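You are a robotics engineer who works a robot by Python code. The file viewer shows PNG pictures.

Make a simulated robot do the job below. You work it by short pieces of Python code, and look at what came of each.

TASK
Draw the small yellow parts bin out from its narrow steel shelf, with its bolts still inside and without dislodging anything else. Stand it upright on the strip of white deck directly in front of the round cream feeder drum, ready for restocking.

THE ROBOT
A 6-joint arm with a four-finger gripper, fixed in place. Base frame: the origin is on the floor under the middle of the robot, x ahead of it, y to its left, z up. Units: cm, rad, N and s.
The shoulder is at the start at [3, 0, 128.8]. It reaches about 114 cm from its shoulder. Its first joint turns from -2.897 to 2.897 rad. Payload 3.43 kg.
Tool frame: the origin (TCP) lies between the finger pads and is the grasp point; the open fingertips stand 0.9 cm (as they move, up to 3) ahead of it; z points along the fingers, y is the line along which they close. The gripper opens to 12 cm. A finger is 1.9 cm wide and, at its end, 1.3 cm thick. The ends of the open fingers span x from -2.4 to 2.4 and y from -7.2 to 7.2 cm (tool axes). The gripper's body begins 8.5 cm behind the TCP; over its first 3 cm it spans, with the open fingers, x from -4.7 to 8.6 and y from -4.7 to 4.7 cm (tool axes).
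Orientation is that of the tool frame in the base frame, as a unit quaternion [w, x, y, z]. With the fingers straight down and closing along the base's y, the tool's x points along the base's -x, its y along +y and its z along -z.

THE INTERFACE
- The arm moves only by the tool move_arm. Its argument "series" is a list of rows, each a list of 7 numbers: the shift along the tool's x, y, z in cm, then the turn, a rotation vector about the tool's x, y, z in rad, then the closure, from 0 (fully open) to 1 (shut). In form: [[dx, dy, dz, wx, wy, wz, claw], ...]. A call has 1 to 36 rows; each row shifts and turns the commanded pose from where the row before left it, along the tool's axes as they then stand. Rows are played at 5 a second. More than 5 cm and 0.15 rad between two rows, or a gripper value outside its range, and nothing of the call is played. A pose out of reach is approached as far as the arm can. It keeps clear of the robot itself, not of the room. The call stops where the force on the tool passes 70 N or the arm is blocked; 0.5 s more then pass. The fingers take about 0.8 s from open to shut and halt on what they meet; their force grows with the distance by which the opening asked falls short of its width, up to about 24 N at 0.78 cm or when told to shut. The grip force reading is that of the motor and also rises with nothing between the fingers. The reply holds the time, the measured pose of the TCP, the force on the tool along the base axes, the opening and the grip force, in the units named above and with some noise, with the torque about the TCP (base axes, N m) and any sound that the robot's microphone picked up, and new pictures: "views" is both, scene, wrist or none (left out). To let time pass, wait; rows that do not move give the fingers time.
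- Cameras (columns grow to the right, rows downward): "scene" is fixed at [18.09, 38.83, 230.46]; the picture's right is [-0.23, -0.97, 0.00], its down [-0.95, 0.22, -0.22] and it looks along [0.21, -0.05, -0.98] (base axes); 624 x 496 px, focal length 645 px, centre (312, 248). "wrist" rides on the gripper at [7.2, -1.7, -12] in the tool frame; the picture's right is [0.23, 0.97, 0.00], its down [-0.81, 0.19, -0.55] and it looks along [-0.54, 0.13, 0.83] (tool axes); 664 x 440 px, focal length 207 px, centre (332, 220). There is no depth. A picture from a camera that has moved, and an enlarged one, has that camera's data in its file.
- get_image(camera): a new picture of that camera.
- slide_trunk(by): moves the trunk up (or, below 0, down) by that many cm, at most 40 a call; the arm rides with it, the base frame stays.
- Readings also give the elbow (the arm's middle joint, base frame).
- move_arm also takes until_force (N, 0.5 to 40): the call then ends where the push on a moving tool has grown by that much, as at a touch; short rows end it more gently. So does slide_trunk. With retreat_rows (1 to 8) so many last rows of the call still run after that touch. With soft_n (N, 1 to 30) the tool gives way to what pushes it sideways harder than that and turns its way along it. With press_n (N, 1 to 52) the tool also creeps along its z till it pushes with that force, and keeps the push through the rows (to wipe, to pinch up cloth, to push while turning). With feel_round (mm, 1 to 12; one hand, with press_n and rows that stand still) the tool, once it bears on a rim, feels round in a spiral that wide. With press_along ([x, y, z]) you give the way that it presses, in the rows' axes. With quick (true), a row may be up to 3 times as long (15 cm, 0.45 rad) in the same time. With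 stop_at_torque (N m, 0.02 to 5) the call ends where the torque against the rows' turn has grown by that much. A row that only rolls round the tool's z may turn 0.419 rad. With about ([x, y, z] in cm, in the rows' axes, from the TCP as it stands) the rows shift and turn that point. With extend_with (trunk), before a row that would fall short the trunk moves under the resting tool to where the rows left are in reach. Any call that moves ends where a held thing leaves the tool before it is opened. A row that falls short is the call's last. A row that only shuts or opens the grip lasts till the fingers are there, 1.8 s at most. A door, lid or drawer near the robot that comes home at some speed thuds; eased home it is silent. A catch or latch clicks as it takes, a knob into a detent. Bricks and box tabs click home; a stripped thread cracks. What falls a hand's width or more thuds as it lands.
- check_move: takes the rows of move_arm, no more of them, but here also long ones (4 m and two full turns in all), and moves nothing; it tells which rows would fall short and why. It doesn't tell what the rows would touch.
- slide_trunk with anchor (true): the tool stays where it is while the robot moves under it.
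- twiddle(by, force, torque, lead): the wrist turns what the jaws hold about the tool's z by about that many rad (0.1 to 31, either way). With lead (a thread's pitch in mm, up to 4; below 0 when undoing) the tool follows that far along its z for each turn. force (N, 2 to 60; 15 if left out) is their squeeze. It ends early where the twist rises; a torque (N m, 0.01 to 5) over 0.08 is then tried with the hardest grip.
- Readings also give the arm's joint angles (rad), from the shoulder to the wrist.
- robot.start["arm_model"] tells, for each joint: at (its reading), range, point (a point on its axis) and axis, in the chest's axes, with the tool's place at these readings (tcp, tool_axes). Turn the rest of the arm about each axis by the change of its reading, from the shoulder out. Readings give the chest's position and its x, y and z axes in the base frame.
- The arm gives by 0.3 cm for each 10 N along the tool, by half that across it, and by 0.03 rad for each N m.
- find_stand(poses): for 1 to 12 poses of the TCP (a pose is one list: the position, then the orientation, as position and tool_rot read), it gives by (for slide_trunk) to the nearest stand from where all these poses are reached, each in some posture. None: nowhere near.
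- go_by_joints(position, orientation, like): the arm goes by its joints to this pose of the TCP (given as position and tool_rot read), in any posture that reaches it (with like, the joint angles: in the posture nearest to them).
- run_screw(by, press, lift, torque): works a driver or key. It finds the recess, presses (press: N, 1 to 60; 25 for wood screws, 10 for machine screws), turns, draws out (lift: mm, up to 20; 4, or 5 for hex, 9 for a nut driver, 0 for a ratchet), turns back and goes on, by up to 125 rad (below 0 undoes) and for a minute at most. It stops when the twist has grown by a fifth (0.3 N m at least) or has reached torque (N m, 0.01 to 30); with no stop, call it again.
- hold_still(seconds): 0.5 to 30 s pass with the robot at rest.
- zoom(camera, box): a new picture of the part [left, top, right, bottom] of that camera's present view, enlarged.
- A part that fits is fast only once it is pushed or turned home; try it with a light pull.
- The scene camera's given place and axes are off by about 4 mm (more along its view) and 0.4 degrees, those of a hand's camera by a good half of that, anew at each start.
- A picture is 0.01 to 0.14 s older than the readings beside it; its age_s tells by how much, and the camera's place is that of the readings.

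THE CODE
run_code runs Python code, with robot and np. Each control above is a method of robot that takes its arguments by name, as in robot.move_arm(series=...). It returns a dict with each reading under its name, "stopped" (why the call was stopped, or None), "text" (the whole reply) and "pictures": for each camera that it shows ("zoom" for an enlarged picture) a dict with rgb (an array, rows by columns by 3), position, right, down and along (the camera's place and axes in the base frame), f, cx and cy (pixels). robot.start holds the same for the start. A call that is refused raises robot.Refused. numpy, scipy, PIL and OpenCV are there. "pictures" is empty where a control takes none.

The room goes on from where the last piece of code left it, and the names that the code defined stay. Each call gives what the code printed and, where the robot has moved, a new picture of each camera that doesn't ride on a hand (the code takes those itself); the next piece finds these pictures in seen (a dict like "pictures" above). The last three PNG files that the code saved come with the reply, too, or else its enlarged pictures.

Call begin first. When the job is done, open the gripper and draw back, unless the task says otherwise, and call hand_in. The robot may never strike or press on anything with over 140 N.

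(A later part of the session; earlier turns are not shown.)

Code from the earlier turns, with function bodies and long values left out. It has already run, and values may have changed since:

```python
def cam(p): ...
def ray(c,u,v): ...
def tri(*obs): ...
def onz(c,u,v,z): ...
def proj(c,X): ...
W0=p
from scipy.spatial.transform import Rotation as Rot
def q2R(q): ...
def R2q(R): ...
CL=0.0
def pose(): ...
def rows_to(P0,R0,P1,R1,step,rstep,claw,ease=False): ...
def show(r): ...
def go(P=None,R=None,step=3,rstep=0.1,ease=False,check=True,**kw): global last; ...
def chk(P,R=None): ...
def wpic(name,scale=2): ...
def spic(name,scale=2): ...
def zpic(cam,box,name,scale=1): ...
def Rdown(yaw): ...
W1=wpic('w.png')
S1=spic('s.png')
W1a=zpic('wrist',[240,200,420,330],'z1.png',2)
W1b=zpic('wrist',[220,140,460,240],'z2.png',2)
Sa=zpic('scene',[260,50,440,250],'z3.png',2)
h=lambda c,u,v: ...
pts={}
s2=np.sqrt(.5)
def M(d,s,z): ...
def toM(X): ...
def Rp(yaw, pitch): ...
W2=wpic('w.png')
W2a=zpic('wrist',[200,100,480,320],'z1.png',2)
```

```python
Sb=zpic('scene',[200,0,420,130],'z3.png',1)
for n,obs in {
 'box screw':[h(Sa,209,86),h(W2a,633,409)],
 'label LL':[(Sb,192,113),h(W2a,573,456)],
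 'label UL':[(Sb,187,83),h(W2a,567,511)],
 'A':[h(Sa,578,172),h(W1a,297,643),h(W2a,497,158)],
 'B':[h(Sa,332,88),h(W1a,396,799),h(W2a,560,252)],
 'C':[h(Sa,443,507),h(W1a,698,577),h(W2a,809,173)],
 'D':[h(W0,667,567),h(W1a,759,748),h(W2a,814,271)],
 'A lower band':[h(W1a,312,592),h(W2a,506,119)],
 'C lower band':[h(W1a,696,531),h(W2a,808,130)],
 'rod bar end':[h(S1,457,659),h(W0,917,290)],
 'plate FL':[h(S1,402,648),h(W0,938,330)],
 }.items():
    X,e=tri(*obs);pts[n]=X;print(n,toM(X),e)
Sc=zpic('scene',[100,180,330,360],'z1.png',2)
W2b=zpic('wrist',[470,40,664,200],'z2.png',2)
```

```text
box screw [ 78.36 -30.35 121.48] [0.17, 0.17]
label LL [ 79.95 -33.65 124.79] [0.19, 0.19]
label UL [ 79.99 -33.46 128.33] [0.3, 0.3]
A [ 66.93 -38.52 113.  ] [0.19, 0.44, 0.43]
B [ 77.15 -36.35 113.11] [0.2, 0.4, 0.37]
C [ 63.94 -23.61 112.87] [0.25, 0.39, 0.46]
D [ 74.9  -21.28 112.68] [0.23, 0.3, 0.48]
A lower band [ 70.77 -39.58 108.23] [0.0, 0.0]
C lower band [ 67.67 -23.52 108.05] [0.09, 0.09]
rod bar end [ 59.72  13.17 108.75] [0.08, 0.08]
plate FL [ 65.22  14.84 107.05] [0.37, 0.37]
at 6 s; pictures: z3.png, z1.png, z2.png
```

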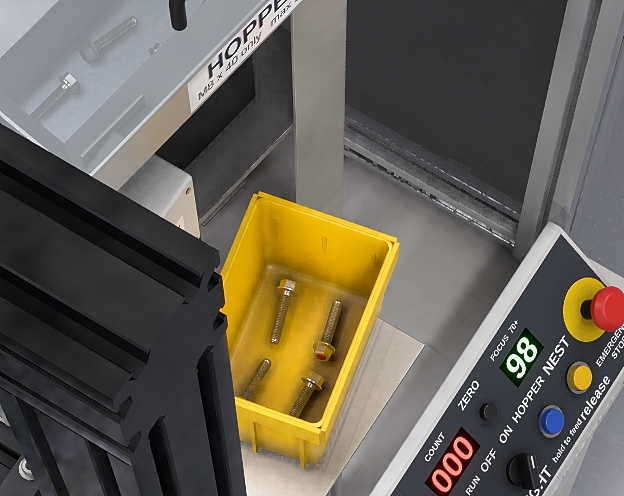

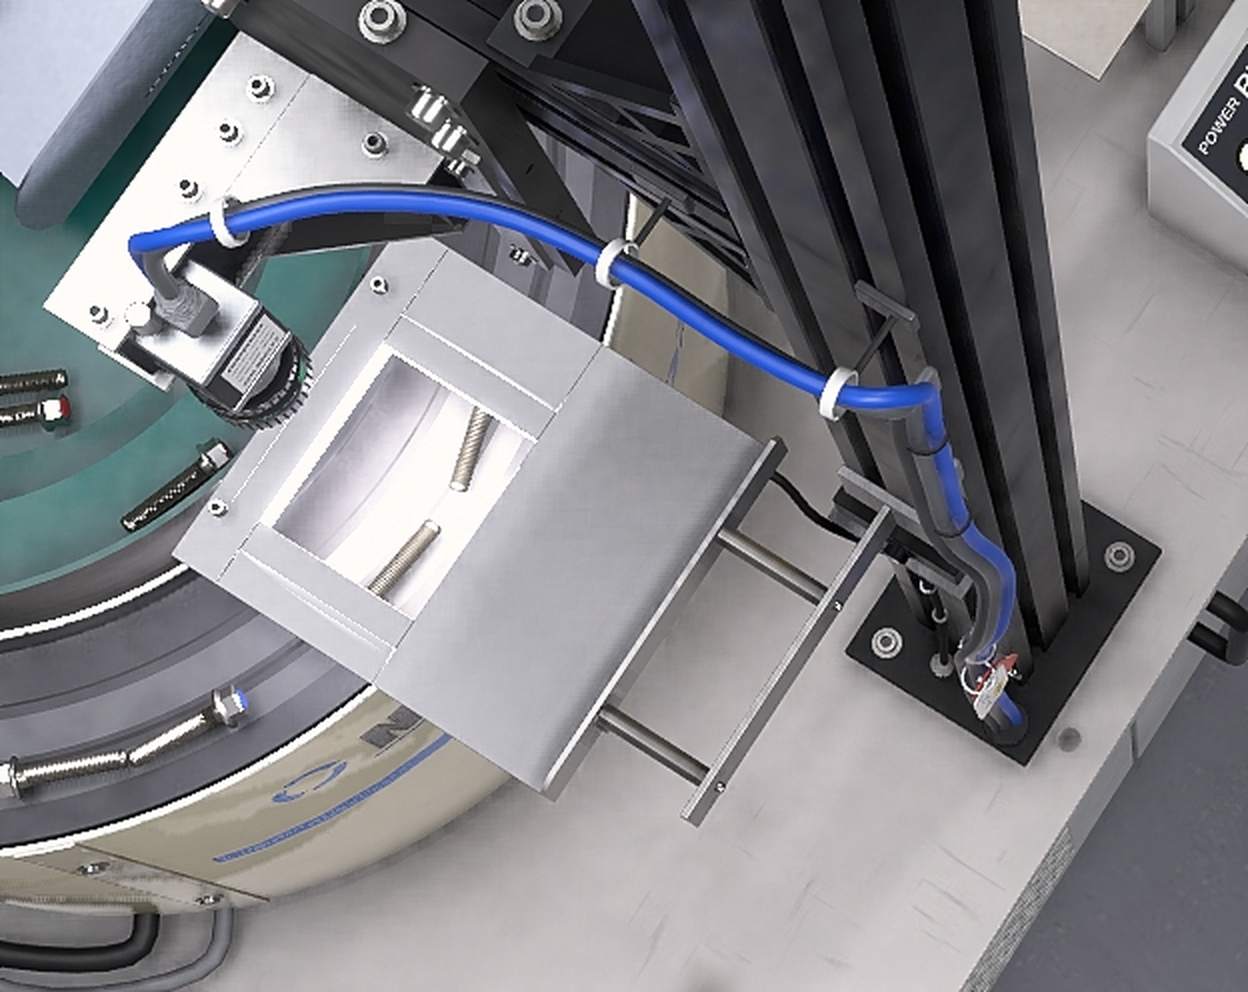

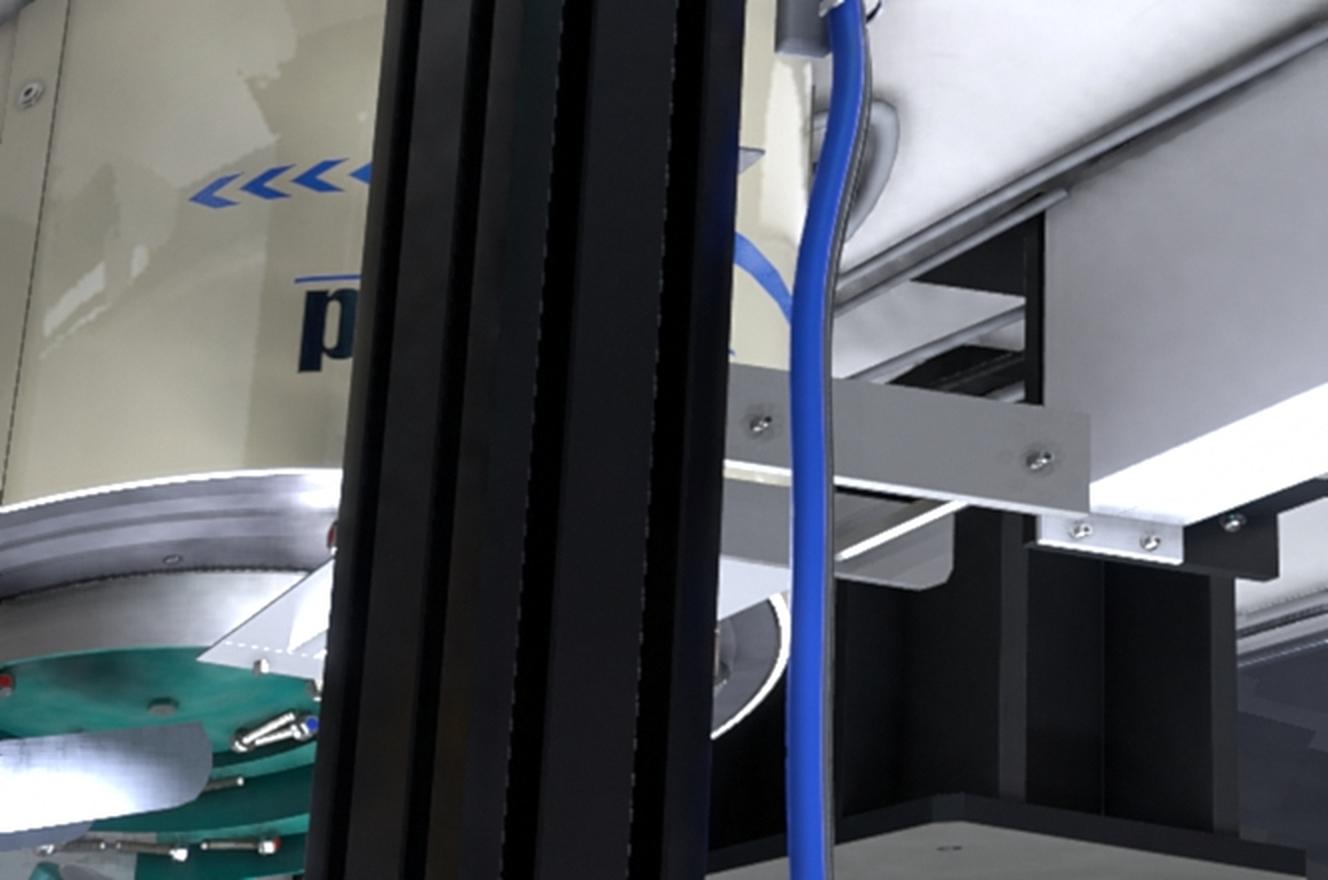

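```python
for n,obs in {
 'drum centre':[h(S1,186,424),h(W2a,1113,273)],
 'bar screw L':[h(Sc,720,788),h(W2b,1040,460)],
 'bar screw R':[h(Sc,838,606),h(W2b,760,424)],
 }.items():
    X,e=tri(*obs);pts[n]=X;print(n,toM(X),e)
# drum foot line on the deck
for c,u,v in [(Sc,500,783),(Sc,400,845),(Sc,270,898),(W1a,780,340),(W1a,890,205),(W1a,1035,130)]:
    print(toM(onz(c,u/2,v/2,70)))
print('edge')
for c,u,v in [(S1,386,990),(S1,500,808),(S1,690,503),(W1b,660,329),(W1b,1300,313)]:
    print(toM(onz(c,u/2,v/2,70)))
print('post plate')
for c,u,v in [(Sc,1027,765),(Sc,847,652),(Sc,1161,550)]:
    print(toM(onz(c,u/2,v/2,70.7)))
print('controller')
for c,u,v in [(S1,305,858),(S1,302,892),(S1,285,690),(S1,270,715)]:
    print(toM(onz(c,u/2,v/2,70)))
P0,R0=pose()
chk(M(38,12,118),Rp(45,35))
```

```text
drum centre [99.69  7.87 97.33] [0.39, 0.39]
bar screw L [ 59.9   12.   105.27] [0.28, 0.28]
bar screw R [ 59.91   4.28 105.39] [0.24, 0.24]
[74.4  16.19 70.  ]
[76.68 20.94 70.  ]
[80.32 26.04 70.  ]
[ 92.19 -17.42  70.  ]
[ 80.22 -10.13  70.  ]
[74.41 -1.03 70.  ]
edge
[51.48 49.46 70.  ]
[51.48 24.98 70.  ]
[ 51.61 -19.42  70.  ]
[ 51.27 -20.94  70.  ]
[51.42 22.83 70.  ]
post plate
[54.31  2.77 70.7 ]
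[64.11  2.77 70.7 ]
[54.37 -8.9  70.7 ]
controller
[68.14 42.24 70.  ]
[66.19 45.63 70.  ]
[81.71 27.17 70.  ]
[81.52 30.63 70.  ]
every row is in reach
at 6 s; pictures: scene
```

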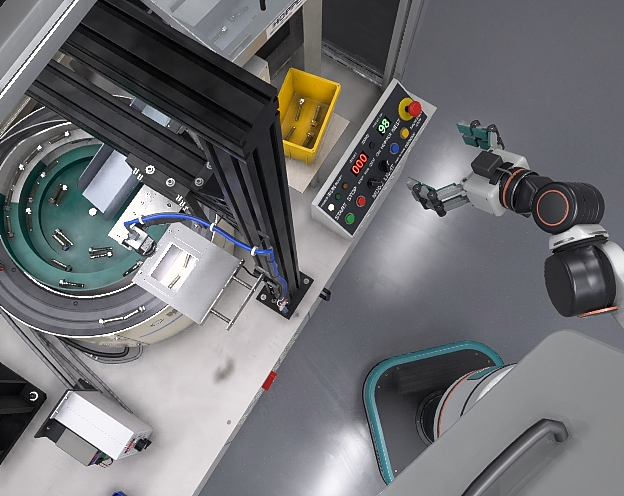

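```python
def chk_path(wps):
    P0,R0=pose(); rows=[]
    for P,R in wps:
        rows+=rows_to(P0,R0,np.array(P,float),R,12,0.3,CL); P0,R0=np.array(P,float),R
    print(len(rows),robot.check_move(series=rows)['text'])
wps=[(M(40,-22,112),Rp(45,30)),(M(40,-10,102),Rp(45,30)),(M(40,16,100),Rp(45,30)),(M(45,21.5,84),Rp(45,30)),(M(62,21.5,80),Rp(45,30)),(M(62,21.5,76),Rp(45,30))]
chk_path(wps)
```

```text
12 would fall short: row 3, 4, 5, 6, 7, 8, 9, 10, 11, 12 (row 3: joint 3 at its end (1 is at the shoulder); short by 4.9 cm and 0.0 rad; the last pose is in reach with the trunk moved by -20.0 cm; with extend_with the robot looks for a place from which the rows are in reach)
at 6 s; pictures: scene
```

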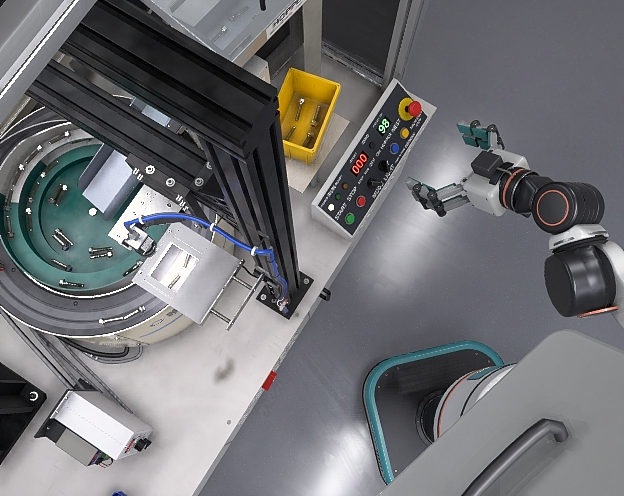

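```python
Rk=Rp(56.5,30)
poses=[(M(69.4,-22.7,111),Rk),(M(66,-23.5,120),Rk),(M(41,-24,113),Rp(45,30)),(M(41,-10,108),Rp(45,30)),(M(41,5,104),Rp(45,30)),(M(41,21.5,98),Rp(45,30)),(M(50,21.5,84),Rp(45,30)),(M(62,21.5,76),Rp(45,30))]
L=[[*map(float,P),*R2q(R)] for P,R in poses]
r=robot.find_stand(poses=L); print(r['text'])
for l in L: print(robot.find_stand(poses=[l])['text'])
```

```text
by: None
by: 0.0
by: 0.0
by: 0.0
by: -10.0
by: -10.0
by: None
by: None
by: -20.0
at 6 s; pictures: scene
```

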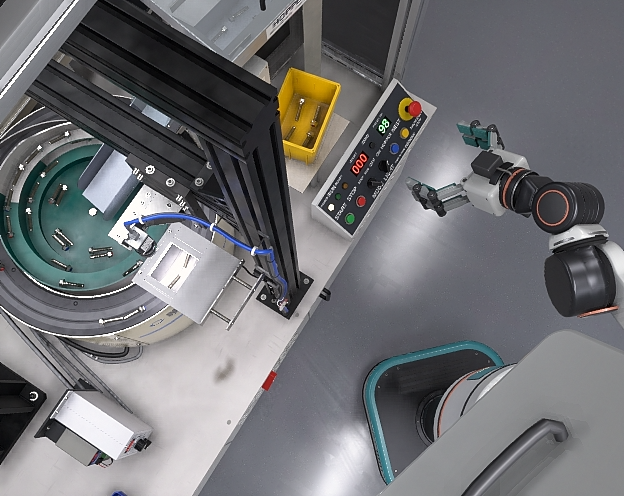

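```python
import time
t=time.time()
for pitch in (30,15):
  for s in (0,21.5):
    print('pitch',pitch,'s',s)
    for zz in (110,100,90,80):
        print(zz,[ (d,robot.find_stand(poses=[[*map(float,M(d,s,zz)),*R2q(Rp(45,pitch))]]).get('by')) for d in (40,45,50,55,62)])
print(time.time()-t)
```

```text
pitch 30 s 0
110 [(40, -10.0), (45, -10.0), (50, -10.0), (55, -10.0), (62, -10.0)]
100 [(40, -20.0), (45, -20.0), (50, -20.0), (55, -20.0), (62, -20.0)]
90 [(40, None), (45, None), (50, None), (55, None), (62, None)]
80 [(40, None), (45, None), (50, None), (55, None), (62, None)]
pitch 30 s 21.5
110 [(40, None), (45, -10.0), (50, None), (55, None), (62, 10.0)]
100 [(40, None), (45, -20.0), (50, None), (55, None), (62, 0.0)]
90 [(40, None), (45, None), (50, None), (55, None), (62, -10.0)]
80 [(40, None), (45, None), (50, None), (55, None), (62, -20.0)]
pitch 15 s 0
110 [(40, 0.0), (45, 0.0), (50, -10.0), (55, -10.0), (62, 0.0)]
100 [(40, -10.0), (45, -10.0), (50, -20.0), (55, 0.0), (62, 0.0)]
90 [(40, -20.0), (45, -20.0), (50, None), (55, -10.0), (62, -10.0)]
80 [(40, None), (45, None), (50, None), (55, -20.0), (62, -20.0)]
pitch 15 s 21.5
110 [(40, -10.0), (45, None), (50, 10.0), (55, 10.0), (62, 0.0)]
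100 [(40, -20.0), (45, None), (50, 0.0), (55, 0.0), (62, 0.0)]
90 [(40, None), (45, None), (50, -10.0), (55, -10.0), (62, 0.0)]
80 [(40, None), (45, None), (50, -20.0), (55, -20.0), (62, 0.0)]
6.127992153167725
at 6 s; pictures: scene
```

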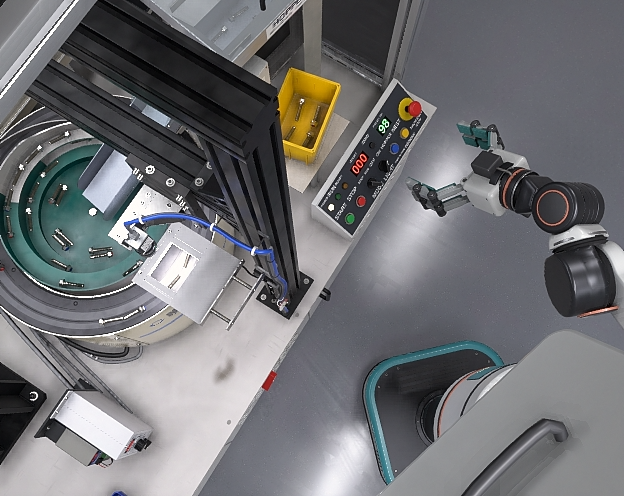

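```python
last=robot.slide_trunk(by=-25); show(last)
Rc=Rp(45,25)
wps=[(M(42,-22,104),Rc),(M(42,0,100),Rc),(M(42,21.5,98),Rc),(M(52,21.5,86),Rc),(M(62,21.5,80),Rc),(M(62,21.5,75),Rc)]
chk_path(wps)
```

```text
t 10.1 pos [49.63, 9.99, 105.07] q [0.401, -0.274, 0.866, 0.123] F [-0.8, -0.1, -0.3] T [-0.03, 0.0, -0.01] gap 11.95 gf 0.0 stop None
   joints [0.019, -0.22, 0.0, 2.234, 0.604, 0.904, -0.846] elbow [-6.08, 0.07, 144.48] trunk [-2.5, 51.5]
10 would fall short: row 7, 8, 9, 10 (row 7: the arm would meet the robot's body; short by 2.2 cm and 0.0 rad; another posture of the arm reaches the last pose; with extend_with the robot looks for a place from which the rows are in reach)
at 10 s; pictures: scene
```

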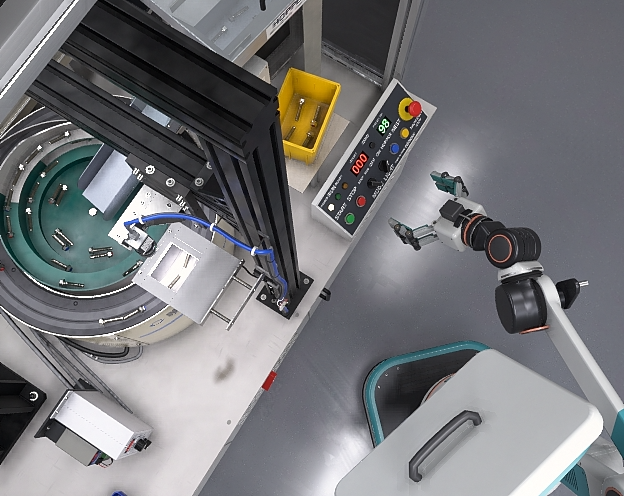

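```python
S2=spic('s.png')
S2s=dict(S2); S2s['position']=S2['position']+np.array([0,0,25])
print(tri(h(S1,1130,661),(S2s,489,349)), tri(h(S1,1110,850),(S2s,472,415)))
def tst(wps):
    P0,R0=pose(); rows=[];lab=[]
    for P,R in wps:
        rr=rows_to(P0,R0,np.array(P,float),R,7,0.3,CL)
        for i in range(len(rr)): lab.append(toM(P0+(P-P0)*(i+1)/len(rr)))
        rows+=rr; P0,R0=np.array(P,float),R
    t=robot.check_move(series=rows)['text']
    import re
    m=re.search(r'\(row (\d+)',t)
    print(len(rows),t[:260], lab[int(m.group(1))-1] if m else '')
for pitch in (25,15):
  Rc=Rp(45,pitch)
  for zc in (100,92):
    tst([(M(43,-22,104),Rc),(M(43,0,zc),Rc),(M(43,21.5,zc),Rc),(M(52,21.5,86),Rc),(M(62,21.5,80),Rc),(M(62,21.5,75),Rc)])
    tst([(M(43,-22,104),Rc),(M(43,0,zc),Rc),(M(43,12,zc),Rc),(M(52,21.5,86),Rc),(M(62,21.5,80),Rc),(M(62,21.5,75),Rc)])
```

```text
(array([ 18.22,  15.92, 173.42]), [0.0, 0.0]) (array([ 11.74,  22.1 , 181.68]), [0.07, 0.07])
16 would fall short: row 12, 13, 14, 15, 16 (row 12: the arm would meet the robot's body; short by 5.1 cm and 0.0 rad; another posture of the arm reaches the last pose; with extend_with the robot looks for a place from which the rows are in reach) [49.   21.5  90.67]
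14 would fall short: row 10, 11, 12, 13, 14 (row 10: the arm would meet the robot's body; short by 2.1 cm and 0.0 rad; another posture of the arm reaches the last pose; with extend_with the robot looks for a place from which the rows are in reach) [49.   18.33 90.67]
15 would fall short: row 11, 12, 13, 14, 15 (row 11: the arm would meet the robot's body; short by 4.8 cm and 0.0 rad; another posture of the arm reaches the last pose; with extend_with the robot looks for a place from which the rows are in reach) [47.5 21.5 89. ]
14 would fall short: row 10, 11, 12, 13, 14 (row 10: the arm would meet the robot's body; short by 4.2 cm and 0.0 rad; another posture of the arm reaches the last pose; with extend_with the robot looks for a place from which the rows are in reach) [49.   18.33 88.  ]
17 would fall short: row 12, 13, 14, 15, 16, 17 (row 12: the arm would meet the robot's body; short by 4.2 cm and 0.0 rad; another posture of the arm reaches the last pose; with extend_with the robot looks for a place from which the rows are in reach) [46.   21.5  95.33]
15 would fall short: row 11, 12, 13, 14, 15 (row 11: the arm would meet the robot's body; short by 3.6 cm and 0.0 rad; another posture of the arm reaches the last pose; with extend_with the robot looks for a place from which the rows are in reach) [49.   18.33 90.67]
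16 would fall short: row 11, 12, 13, 14, 15, 16 (row 11: the arm would meet the robot's body; short by 1.6 cm and 0.0 rad; another posture of the arm reaches the last pose; with extend_with the robot looks for a place from which the rows are in reach) [43.  21.5 92. ]
15 would fall short: row 10, 11, 12, 13, 14, 15 (row 10: the arm would meet the robot's body; short by 0.5 cm and 0.0 rad; another posture of the arm reaches the last pose; with extend_with the robot looks for a place from which the rows are in reach) [46.   15.17 90.  ]
at 10 s; pictures: scene, s.png
```

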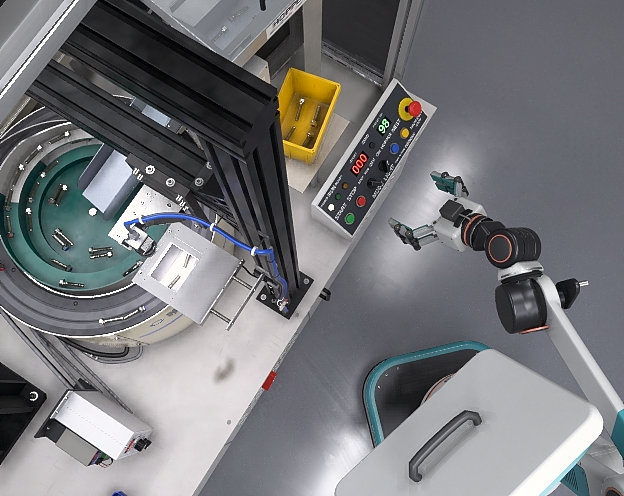

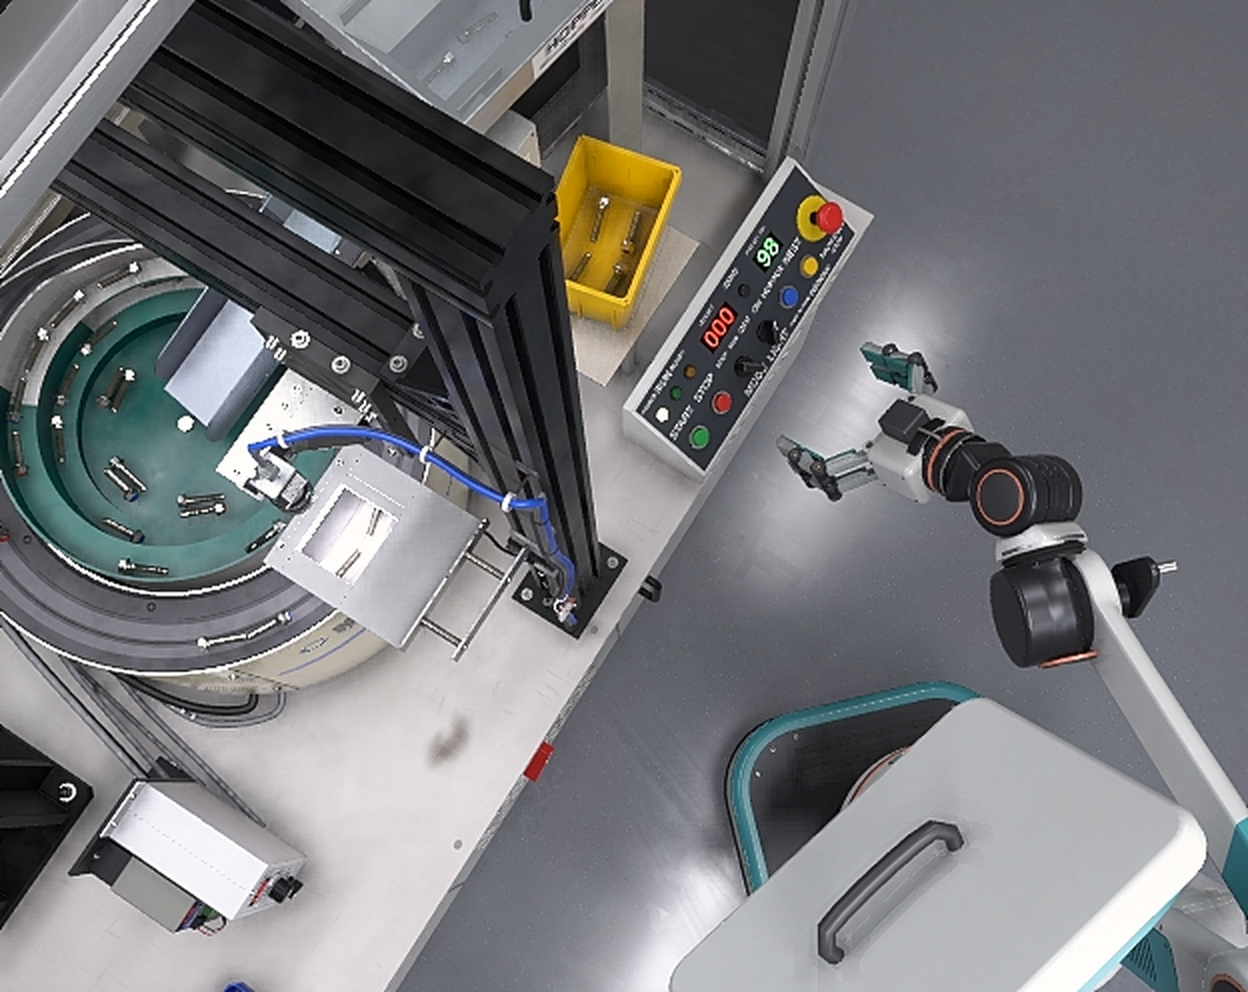

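```python
SH=np.array([3,0,128.8-25])
def wrist_of(az,j2,j4):
    r=41.6*np.sin(j2)+38.4*np.sin(j4)+10; hh=41.6*np.cos(j2)+38.4*np.cos(j4)
    return SH+np.array([r*np.cos(az),r*np.sin(az),hh])
def ik3(P,R,shz=103.8):
    w=P-24.3*R[:,2]-np.array([3,0,shz]); az=np.arctan2(w[1],w[0]); r=np.hypot(w[0],w[1])-10; D=np.hypot(r,w[2])
    a=np.arccos((41.6**2+D*D-38.4**2)/(2*41.6*D)); j2=np.arctan2(r,w[2])-a
    j4=np.arctan2(r-41.6*np.sin(j2),w[2]-41.6*np.cos(j2))%(2*np.pi)
    return round(float(np.degrees(az)),1),round(float(j2),2),round(float(j4),2)
print(ik3(*pose()))
Rc=Rp(45,25)
j2s=np.arange(-0.3,1.01,0.1)
for j4 in (2.3,2.7):
  print('j4',j4,'j2:',j2s.round(1))
  for az in (30,40,50,60,70,80,90):
    s=''
    for j2 in j2s:
        P=wrist_of(np.radians(az),j2,j4)+24.3*Rc[:,2]
        b=robot.find_stand(poses=[[*map(float,P),*R2q(Rc)]]).get('by')
        s+=' o' if b==0 else ' X'
    print(az,s)
```

```text
(-0.9, -0.21, 2.23)
j4 2.3 j2: [-0.3 -0.2 -0.1  0.   0.1  0.2  0.3  0.4  0.5  0.6  0.7  0.8  0.9  1. ]
30  o o o o o o o o o o o o o o
40  o o o o o o o X o o o o o o
50  o o o o o o X X X o o o o o
60  o o o o o o X X X o o o o o
70  o o o o o X X X X X o o o o
80  o o o o X X X X X X o o o o
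90  X X X X X X X X X X X o o o
j4 2.7 j2: [-0.3 -0.2 -0.1  0.   0.1  0.2  0.3  0.4  0.5  0.6  0.7  0.8  0.9  1. ]
30  X X X o o o o o o o o o o o
40  X X X o o o o X o o o o o o
50  X X X o o o X X X o o o o o
60  X X X o o o X X X o o o o o
70  X X X o o o X X X X o o o o
80  X X X o o X X X X X o o o o
90  X X X X X X X X X X X o o o
at 10 s; pictures: scene
```

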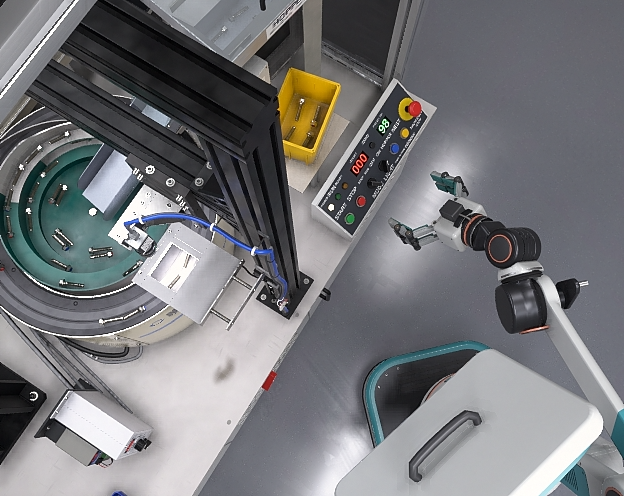

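```python
Rs=Rp(45-75,20)
j2s=np.arange(0.44,0.77,0.02)
for az in (34,38,42,46,50,55,60,65,70,75,80):
    s=''
    for j2 in j2s:
        P=wrist_of(np.radians(az),j2,2.86)+24.3*Rs[:,2]
        b=robot.find_stand(poses=[[*map(float,P),*R2q(Rs)]]).get('by')
        s+=' o' if b==0 else ' X'
    print(az,s, [round(j,2) for j,c in zip(j2s,s.split()) if c=='X'][-1:])
for u,v in [(1088,590),(1030,680),(1010,728)]: print(toM(onz(Sc,u/2,v/2,71)))
for n,obs in {'tie up':[h(Sc,932,450),h(W2,1132,657)],'tie mid':[h(Sc,952,533),h(W2,1140,451)],'top bend':[h(Sc,932,395),h(W2,1138,783)],'tag':[h(Sc,992,690),h(W1b,1090,520),h(W2,1175,12)]}.items():
    X,e=tri(*obs);print(n,toM(X),e)
```

```text
34  o o o o o o o o o o o o o o o o o []
38  o o o o o o o o o o o o o o o o o []
42  X X o o o o o o o o o o o o o o o [np.float64(0.46)]
46  X X X X o o o o o o o o o o o o o [np.float64(0.5)]
50  X X X X X o o o o o o o o o o o o [np.float64(0.52)]
55  X X X X X X o o o o o o o o o o o [np.float64(0.54)]
60  X X X X X X X o o o o o o o o o o [np.float64(0.56)]
65  X X X X X X X X o o o o o o o o o [np.float64(0.58)]
70  X X X X X X X X X o o o o o o o o [np.float64(0.6)]
75  X X X X X X X X X X o o o o o o o [np.float64(0.62)]
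80  X X X X X X X X X X X o o o o o o [np.float64(0.64)]
[56.21 -5.49 71.  ]
[56.25 -0.56 71.  ]
[55.85  1.78 71.  ]
tie up [ 55.36   1.75 136.72] [0.07, 0.07]
tie mid [ 55.45   1.9  124.02] [0.05, 0.05]
top bend [ 54.94   1.59 143.42] [0.1, 0.1]
tag [55.18  2.47 90.88] [0.14, 0.35, 0.39]
at 10 s; pictures: scene
```

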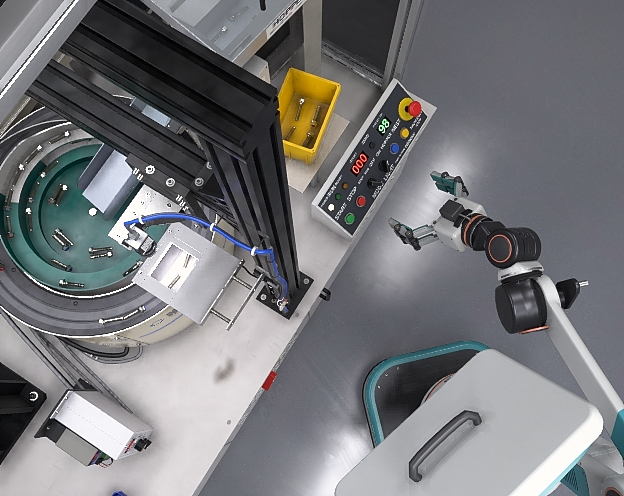

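```python
last=robot.slide_trunk(by=10); show(last)
SH=np.array([3,0,113.8])
go(M(46,-27,122),Rp(56.5,20))
def grip(c,n=1,**kw):
    global last,CL
    CL=c; last=robot.move_arm(series=[[0,0,0,0,0,0,c]]*n,**kw); show(last); return last
grip(1.0,3)
Wc=wpic('w.png')
P,R=pose(); uv=proj(S2,P); print(uv)
Sd=zpic('scene',[int(uv[0]-45),int(uv[1]-45),int(uv[0]+65),int(uv[1]+43)],'z1.png',2)
for zz in (0,1,2,3):
    print(zz,'wrist',(2*proj(Wc,P+R@np.array([2.4,0,zz]))).round(),(2*proj(Wc,P+R@np.array([-2.4,0,zz]))).round(),'scene',(2*proj(Sd,P+R@np.array([-2.4,0,zz]))).round())
grip(0.6,3)
Wd=wpic('w2.png')
```

```text
t 11.9 pos [49.39, 10.07, 115.04] q [0.401, -0.274, 0.866, 0.123] F [0.9, 0.5, 0.8] T [0.04, 0.02, -0.01] gap 11.95 gf 0.0 stop None
   joints [0.019, -0.227, 0.0, 2.224, 0.604, 0.904, -0.846] elbow [-6.19, 0.27, 154.15] trunk [-12.5, 41.5]
t 13.7 pos [51.67, 13.45, 122.13] q [0.153, -0.467, 0.867, 0.083] F [0.0, -0.4, -0.2] T [0.03, 0.01, 0.0] gap 11.95 gf 0.1 stop None
   joints [-0.145, -0.066, 0.0, 1.84, 0.271, 1.337, -0.874] elbow [0.28, -0.52, 155.3] trunk [-12.5, 41.5]
    ["joints allow a turn about the tool's z of: [3.84, -2.094]"]
t 15.6 pos [51.63, 13.48, 122.09] q [0.156, -0.466, 0.867, 0.083] F [-0.9, 0.5, 0.7] T [-0.01, 0.0, 0.0] gap 0.01 gf 18.5 stop None
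   joints [-0.147, -0.07, 0.0, 1.841, 0.271, 1.333, -0.874] elbow [0.28, -0.52, 155.3] trunk [-12.5, 41.5]
    ['mean force: [0.2, -0.04, 0.05]', "joints allow a turn about the tool's z of: [3.84, -2.094]"]
[408.80220466 169.77738363]
0 wrist [682. 356.] [649. 476.] scene [391. 450.]
1 wrist [681. 344.] [650. 460.] scene [363. 463.]
2 wrist [680. 334.] [650. 445.] scene [335. 476.]
3 wrist [679. 324.] [651. 432.] scene [307. 489.]
t 16.8 pos [51.62, 13.49, 122.09] q [0.155, -0.467, 0.867, 0.082] F [-0.4, -0.1, 0.0] T [-0.04, -0.01, -0.02] gap 4.83 gf 0.0 stop None
   joints [-0.147, -0.068, 0.0, 1.841, 0.269, 1.335, -0.873] elbow [0.28, -0.52, 155.3] trunk [-12.5, 41.5]
    ['mean force: [-0.04, -0.01, -0.05]', "joints allow a turn about the tool's z of: [3.84, -2.094]"]
at 17 s; pictures: scene, w.png, z1.png, w2.png
```

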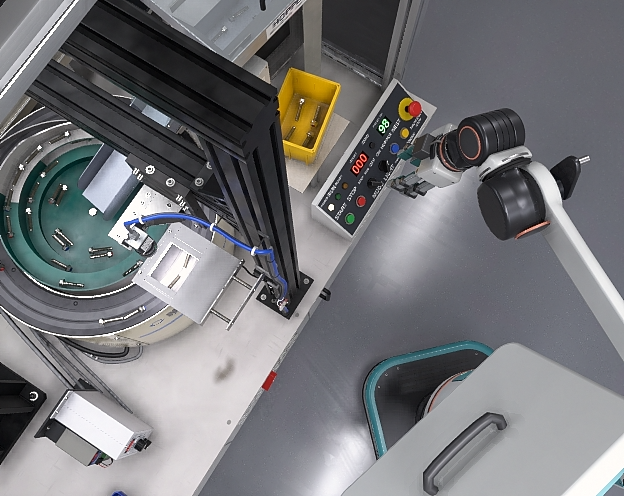

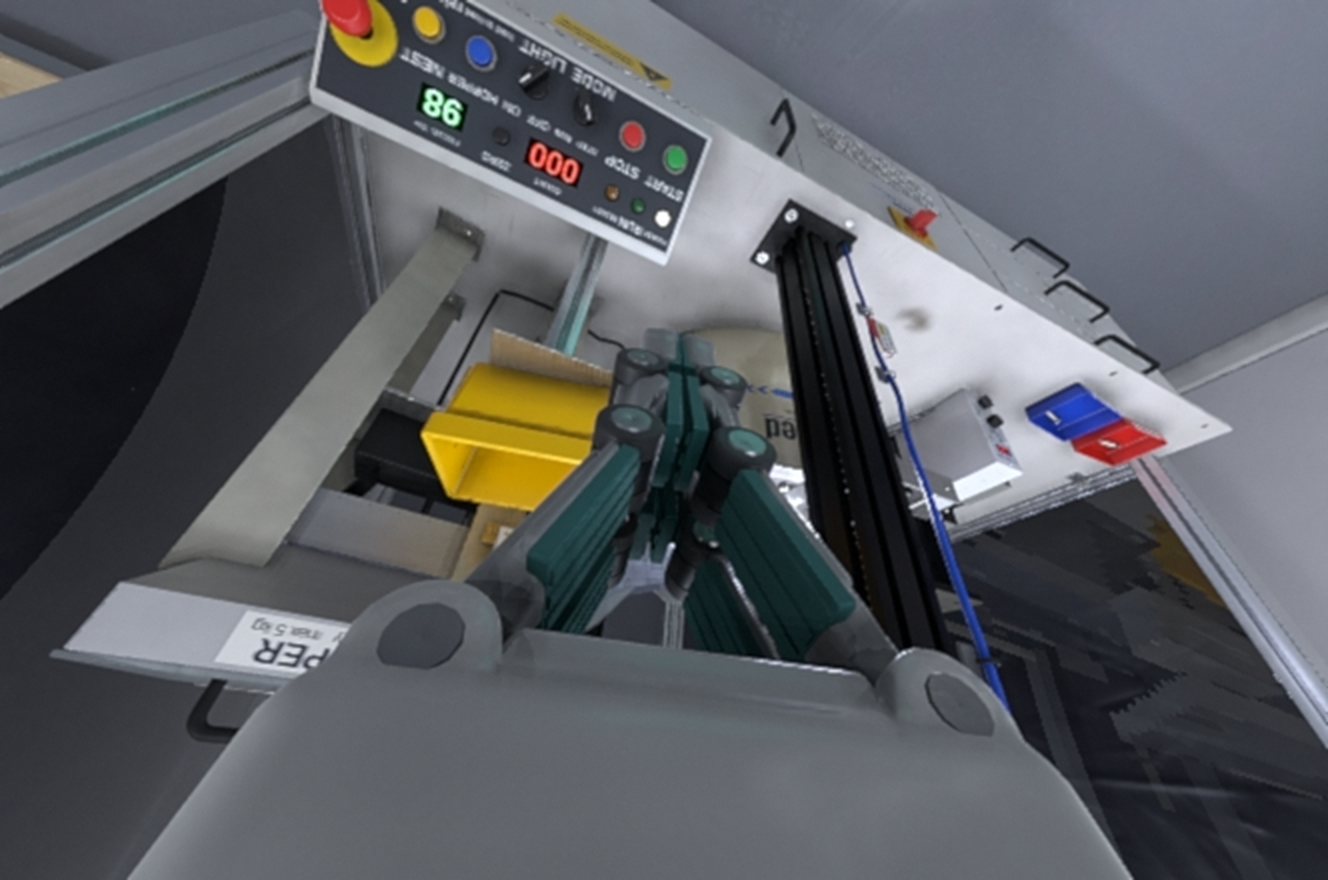

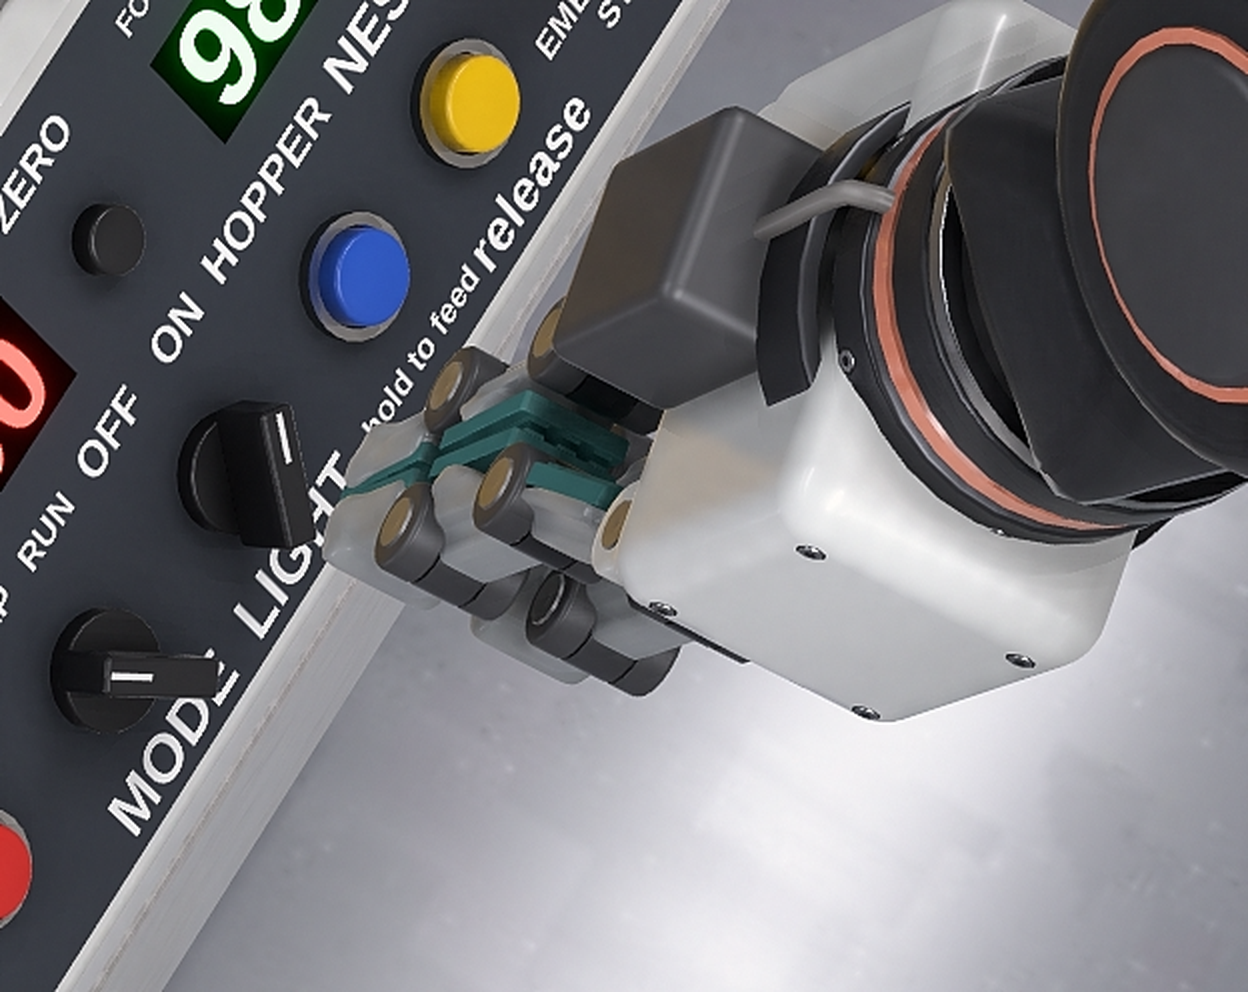

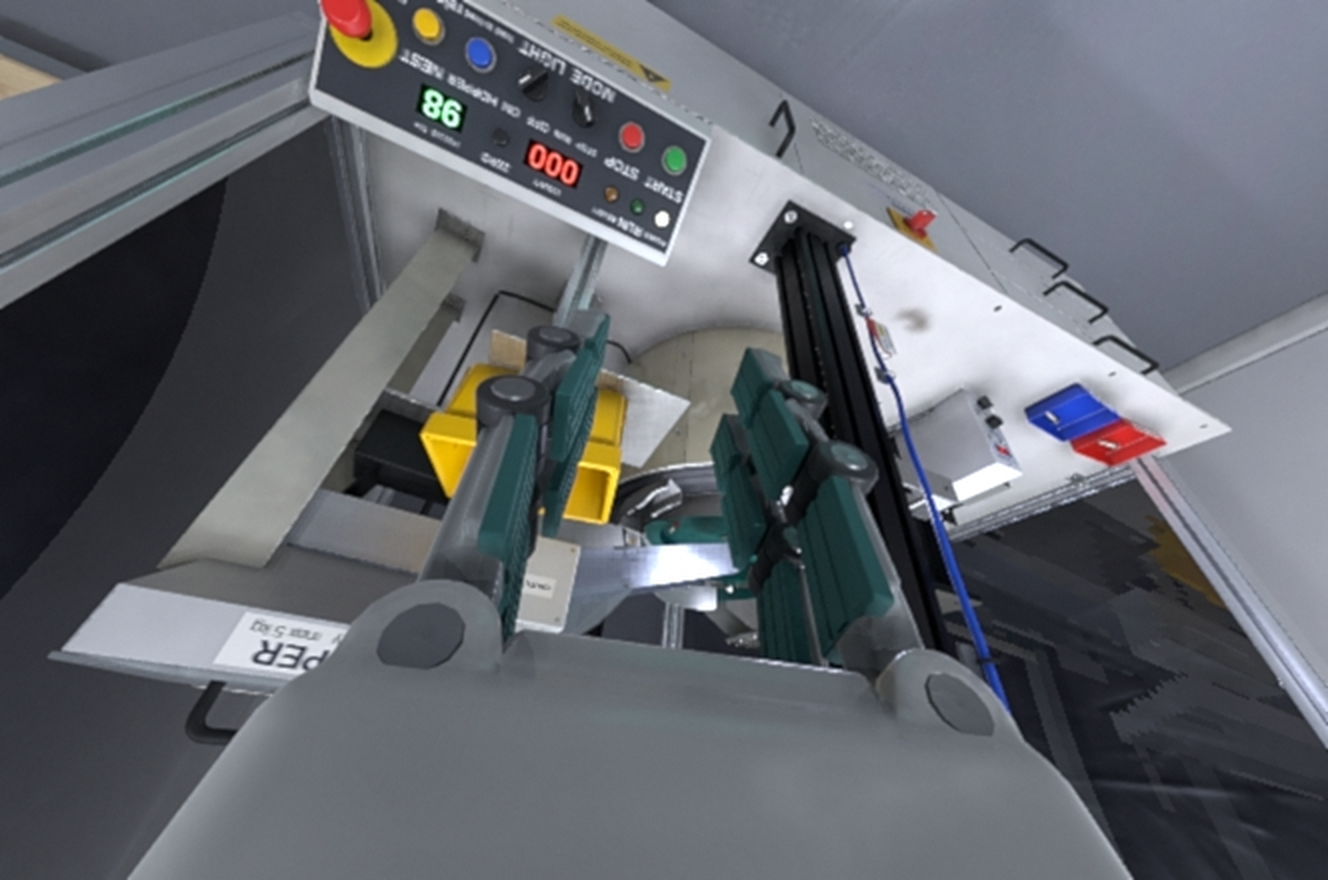

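```python
Rk=Rp(56.8,20)
G=M(69.5,-22.65,112.2)
pre=G-9*Rk[:,2]; print(toM(pre), ik3(pre,Rk,113.8), ik3(G,Rk,113.8))
go(M(58,-25,122),Rk,step=2.5)
go(pre,Rk,step=1.5,until_force=8)
W3=wpic('w.png')
W3a=zpic('wrist',[200,130,440,300],'z1.png',2)
S3a=zpic('scene',[250,40,400,200],'z2.png',2)
for n in 'ABCD': print(n,(2*proj(W3a,pts[n])).round())
```

```text
[ 66.49 -23.28 120.66] (22.9, 0.33, 1.82) (24.4, 0.46, 2.0)
t 18.9 pos [58.96, 23.34, 121.9] q [0.155, -0.467, 0.867, 0.083] F [0.3, 1.3, -0.7] T [0.0, -0.01, 0.01] gap 4.83 gf 0.1 stop None
   joints [-0.307, 0.152, 0.0, 1.831, 0.229, 1.295, -0.712] elbow [9.14, 2.09, 154.74] trunk [-12.5, 41.5]
    ["joints allow a turn about the tool's z of: [3.665, -2.269]"]
t 23.4 pos [63.29, 30.57, 120.8] q [0.154, -0.468, 0.866, 0.082] F [-0.7, -0.3, -0.1] T [0.05, 0.0, 0.0] gap 4.83 gf 0.0 stop None
   joints [-0.401, 0.311, 0.0, 1.817, 0.201, 1.278, -0.621] elbow [14.83, 5.16, 153.27] trunk [-12.5, 41.5]
    ["joints allow a turn about the tool's z of: [3.491, -2.269]"]
A [-265. -340.]
B [-17. 229.]
C [793. -56.]
D [672. 384.]
at 23 s; pictures: scene, w.png, z1.png, z2.png
```

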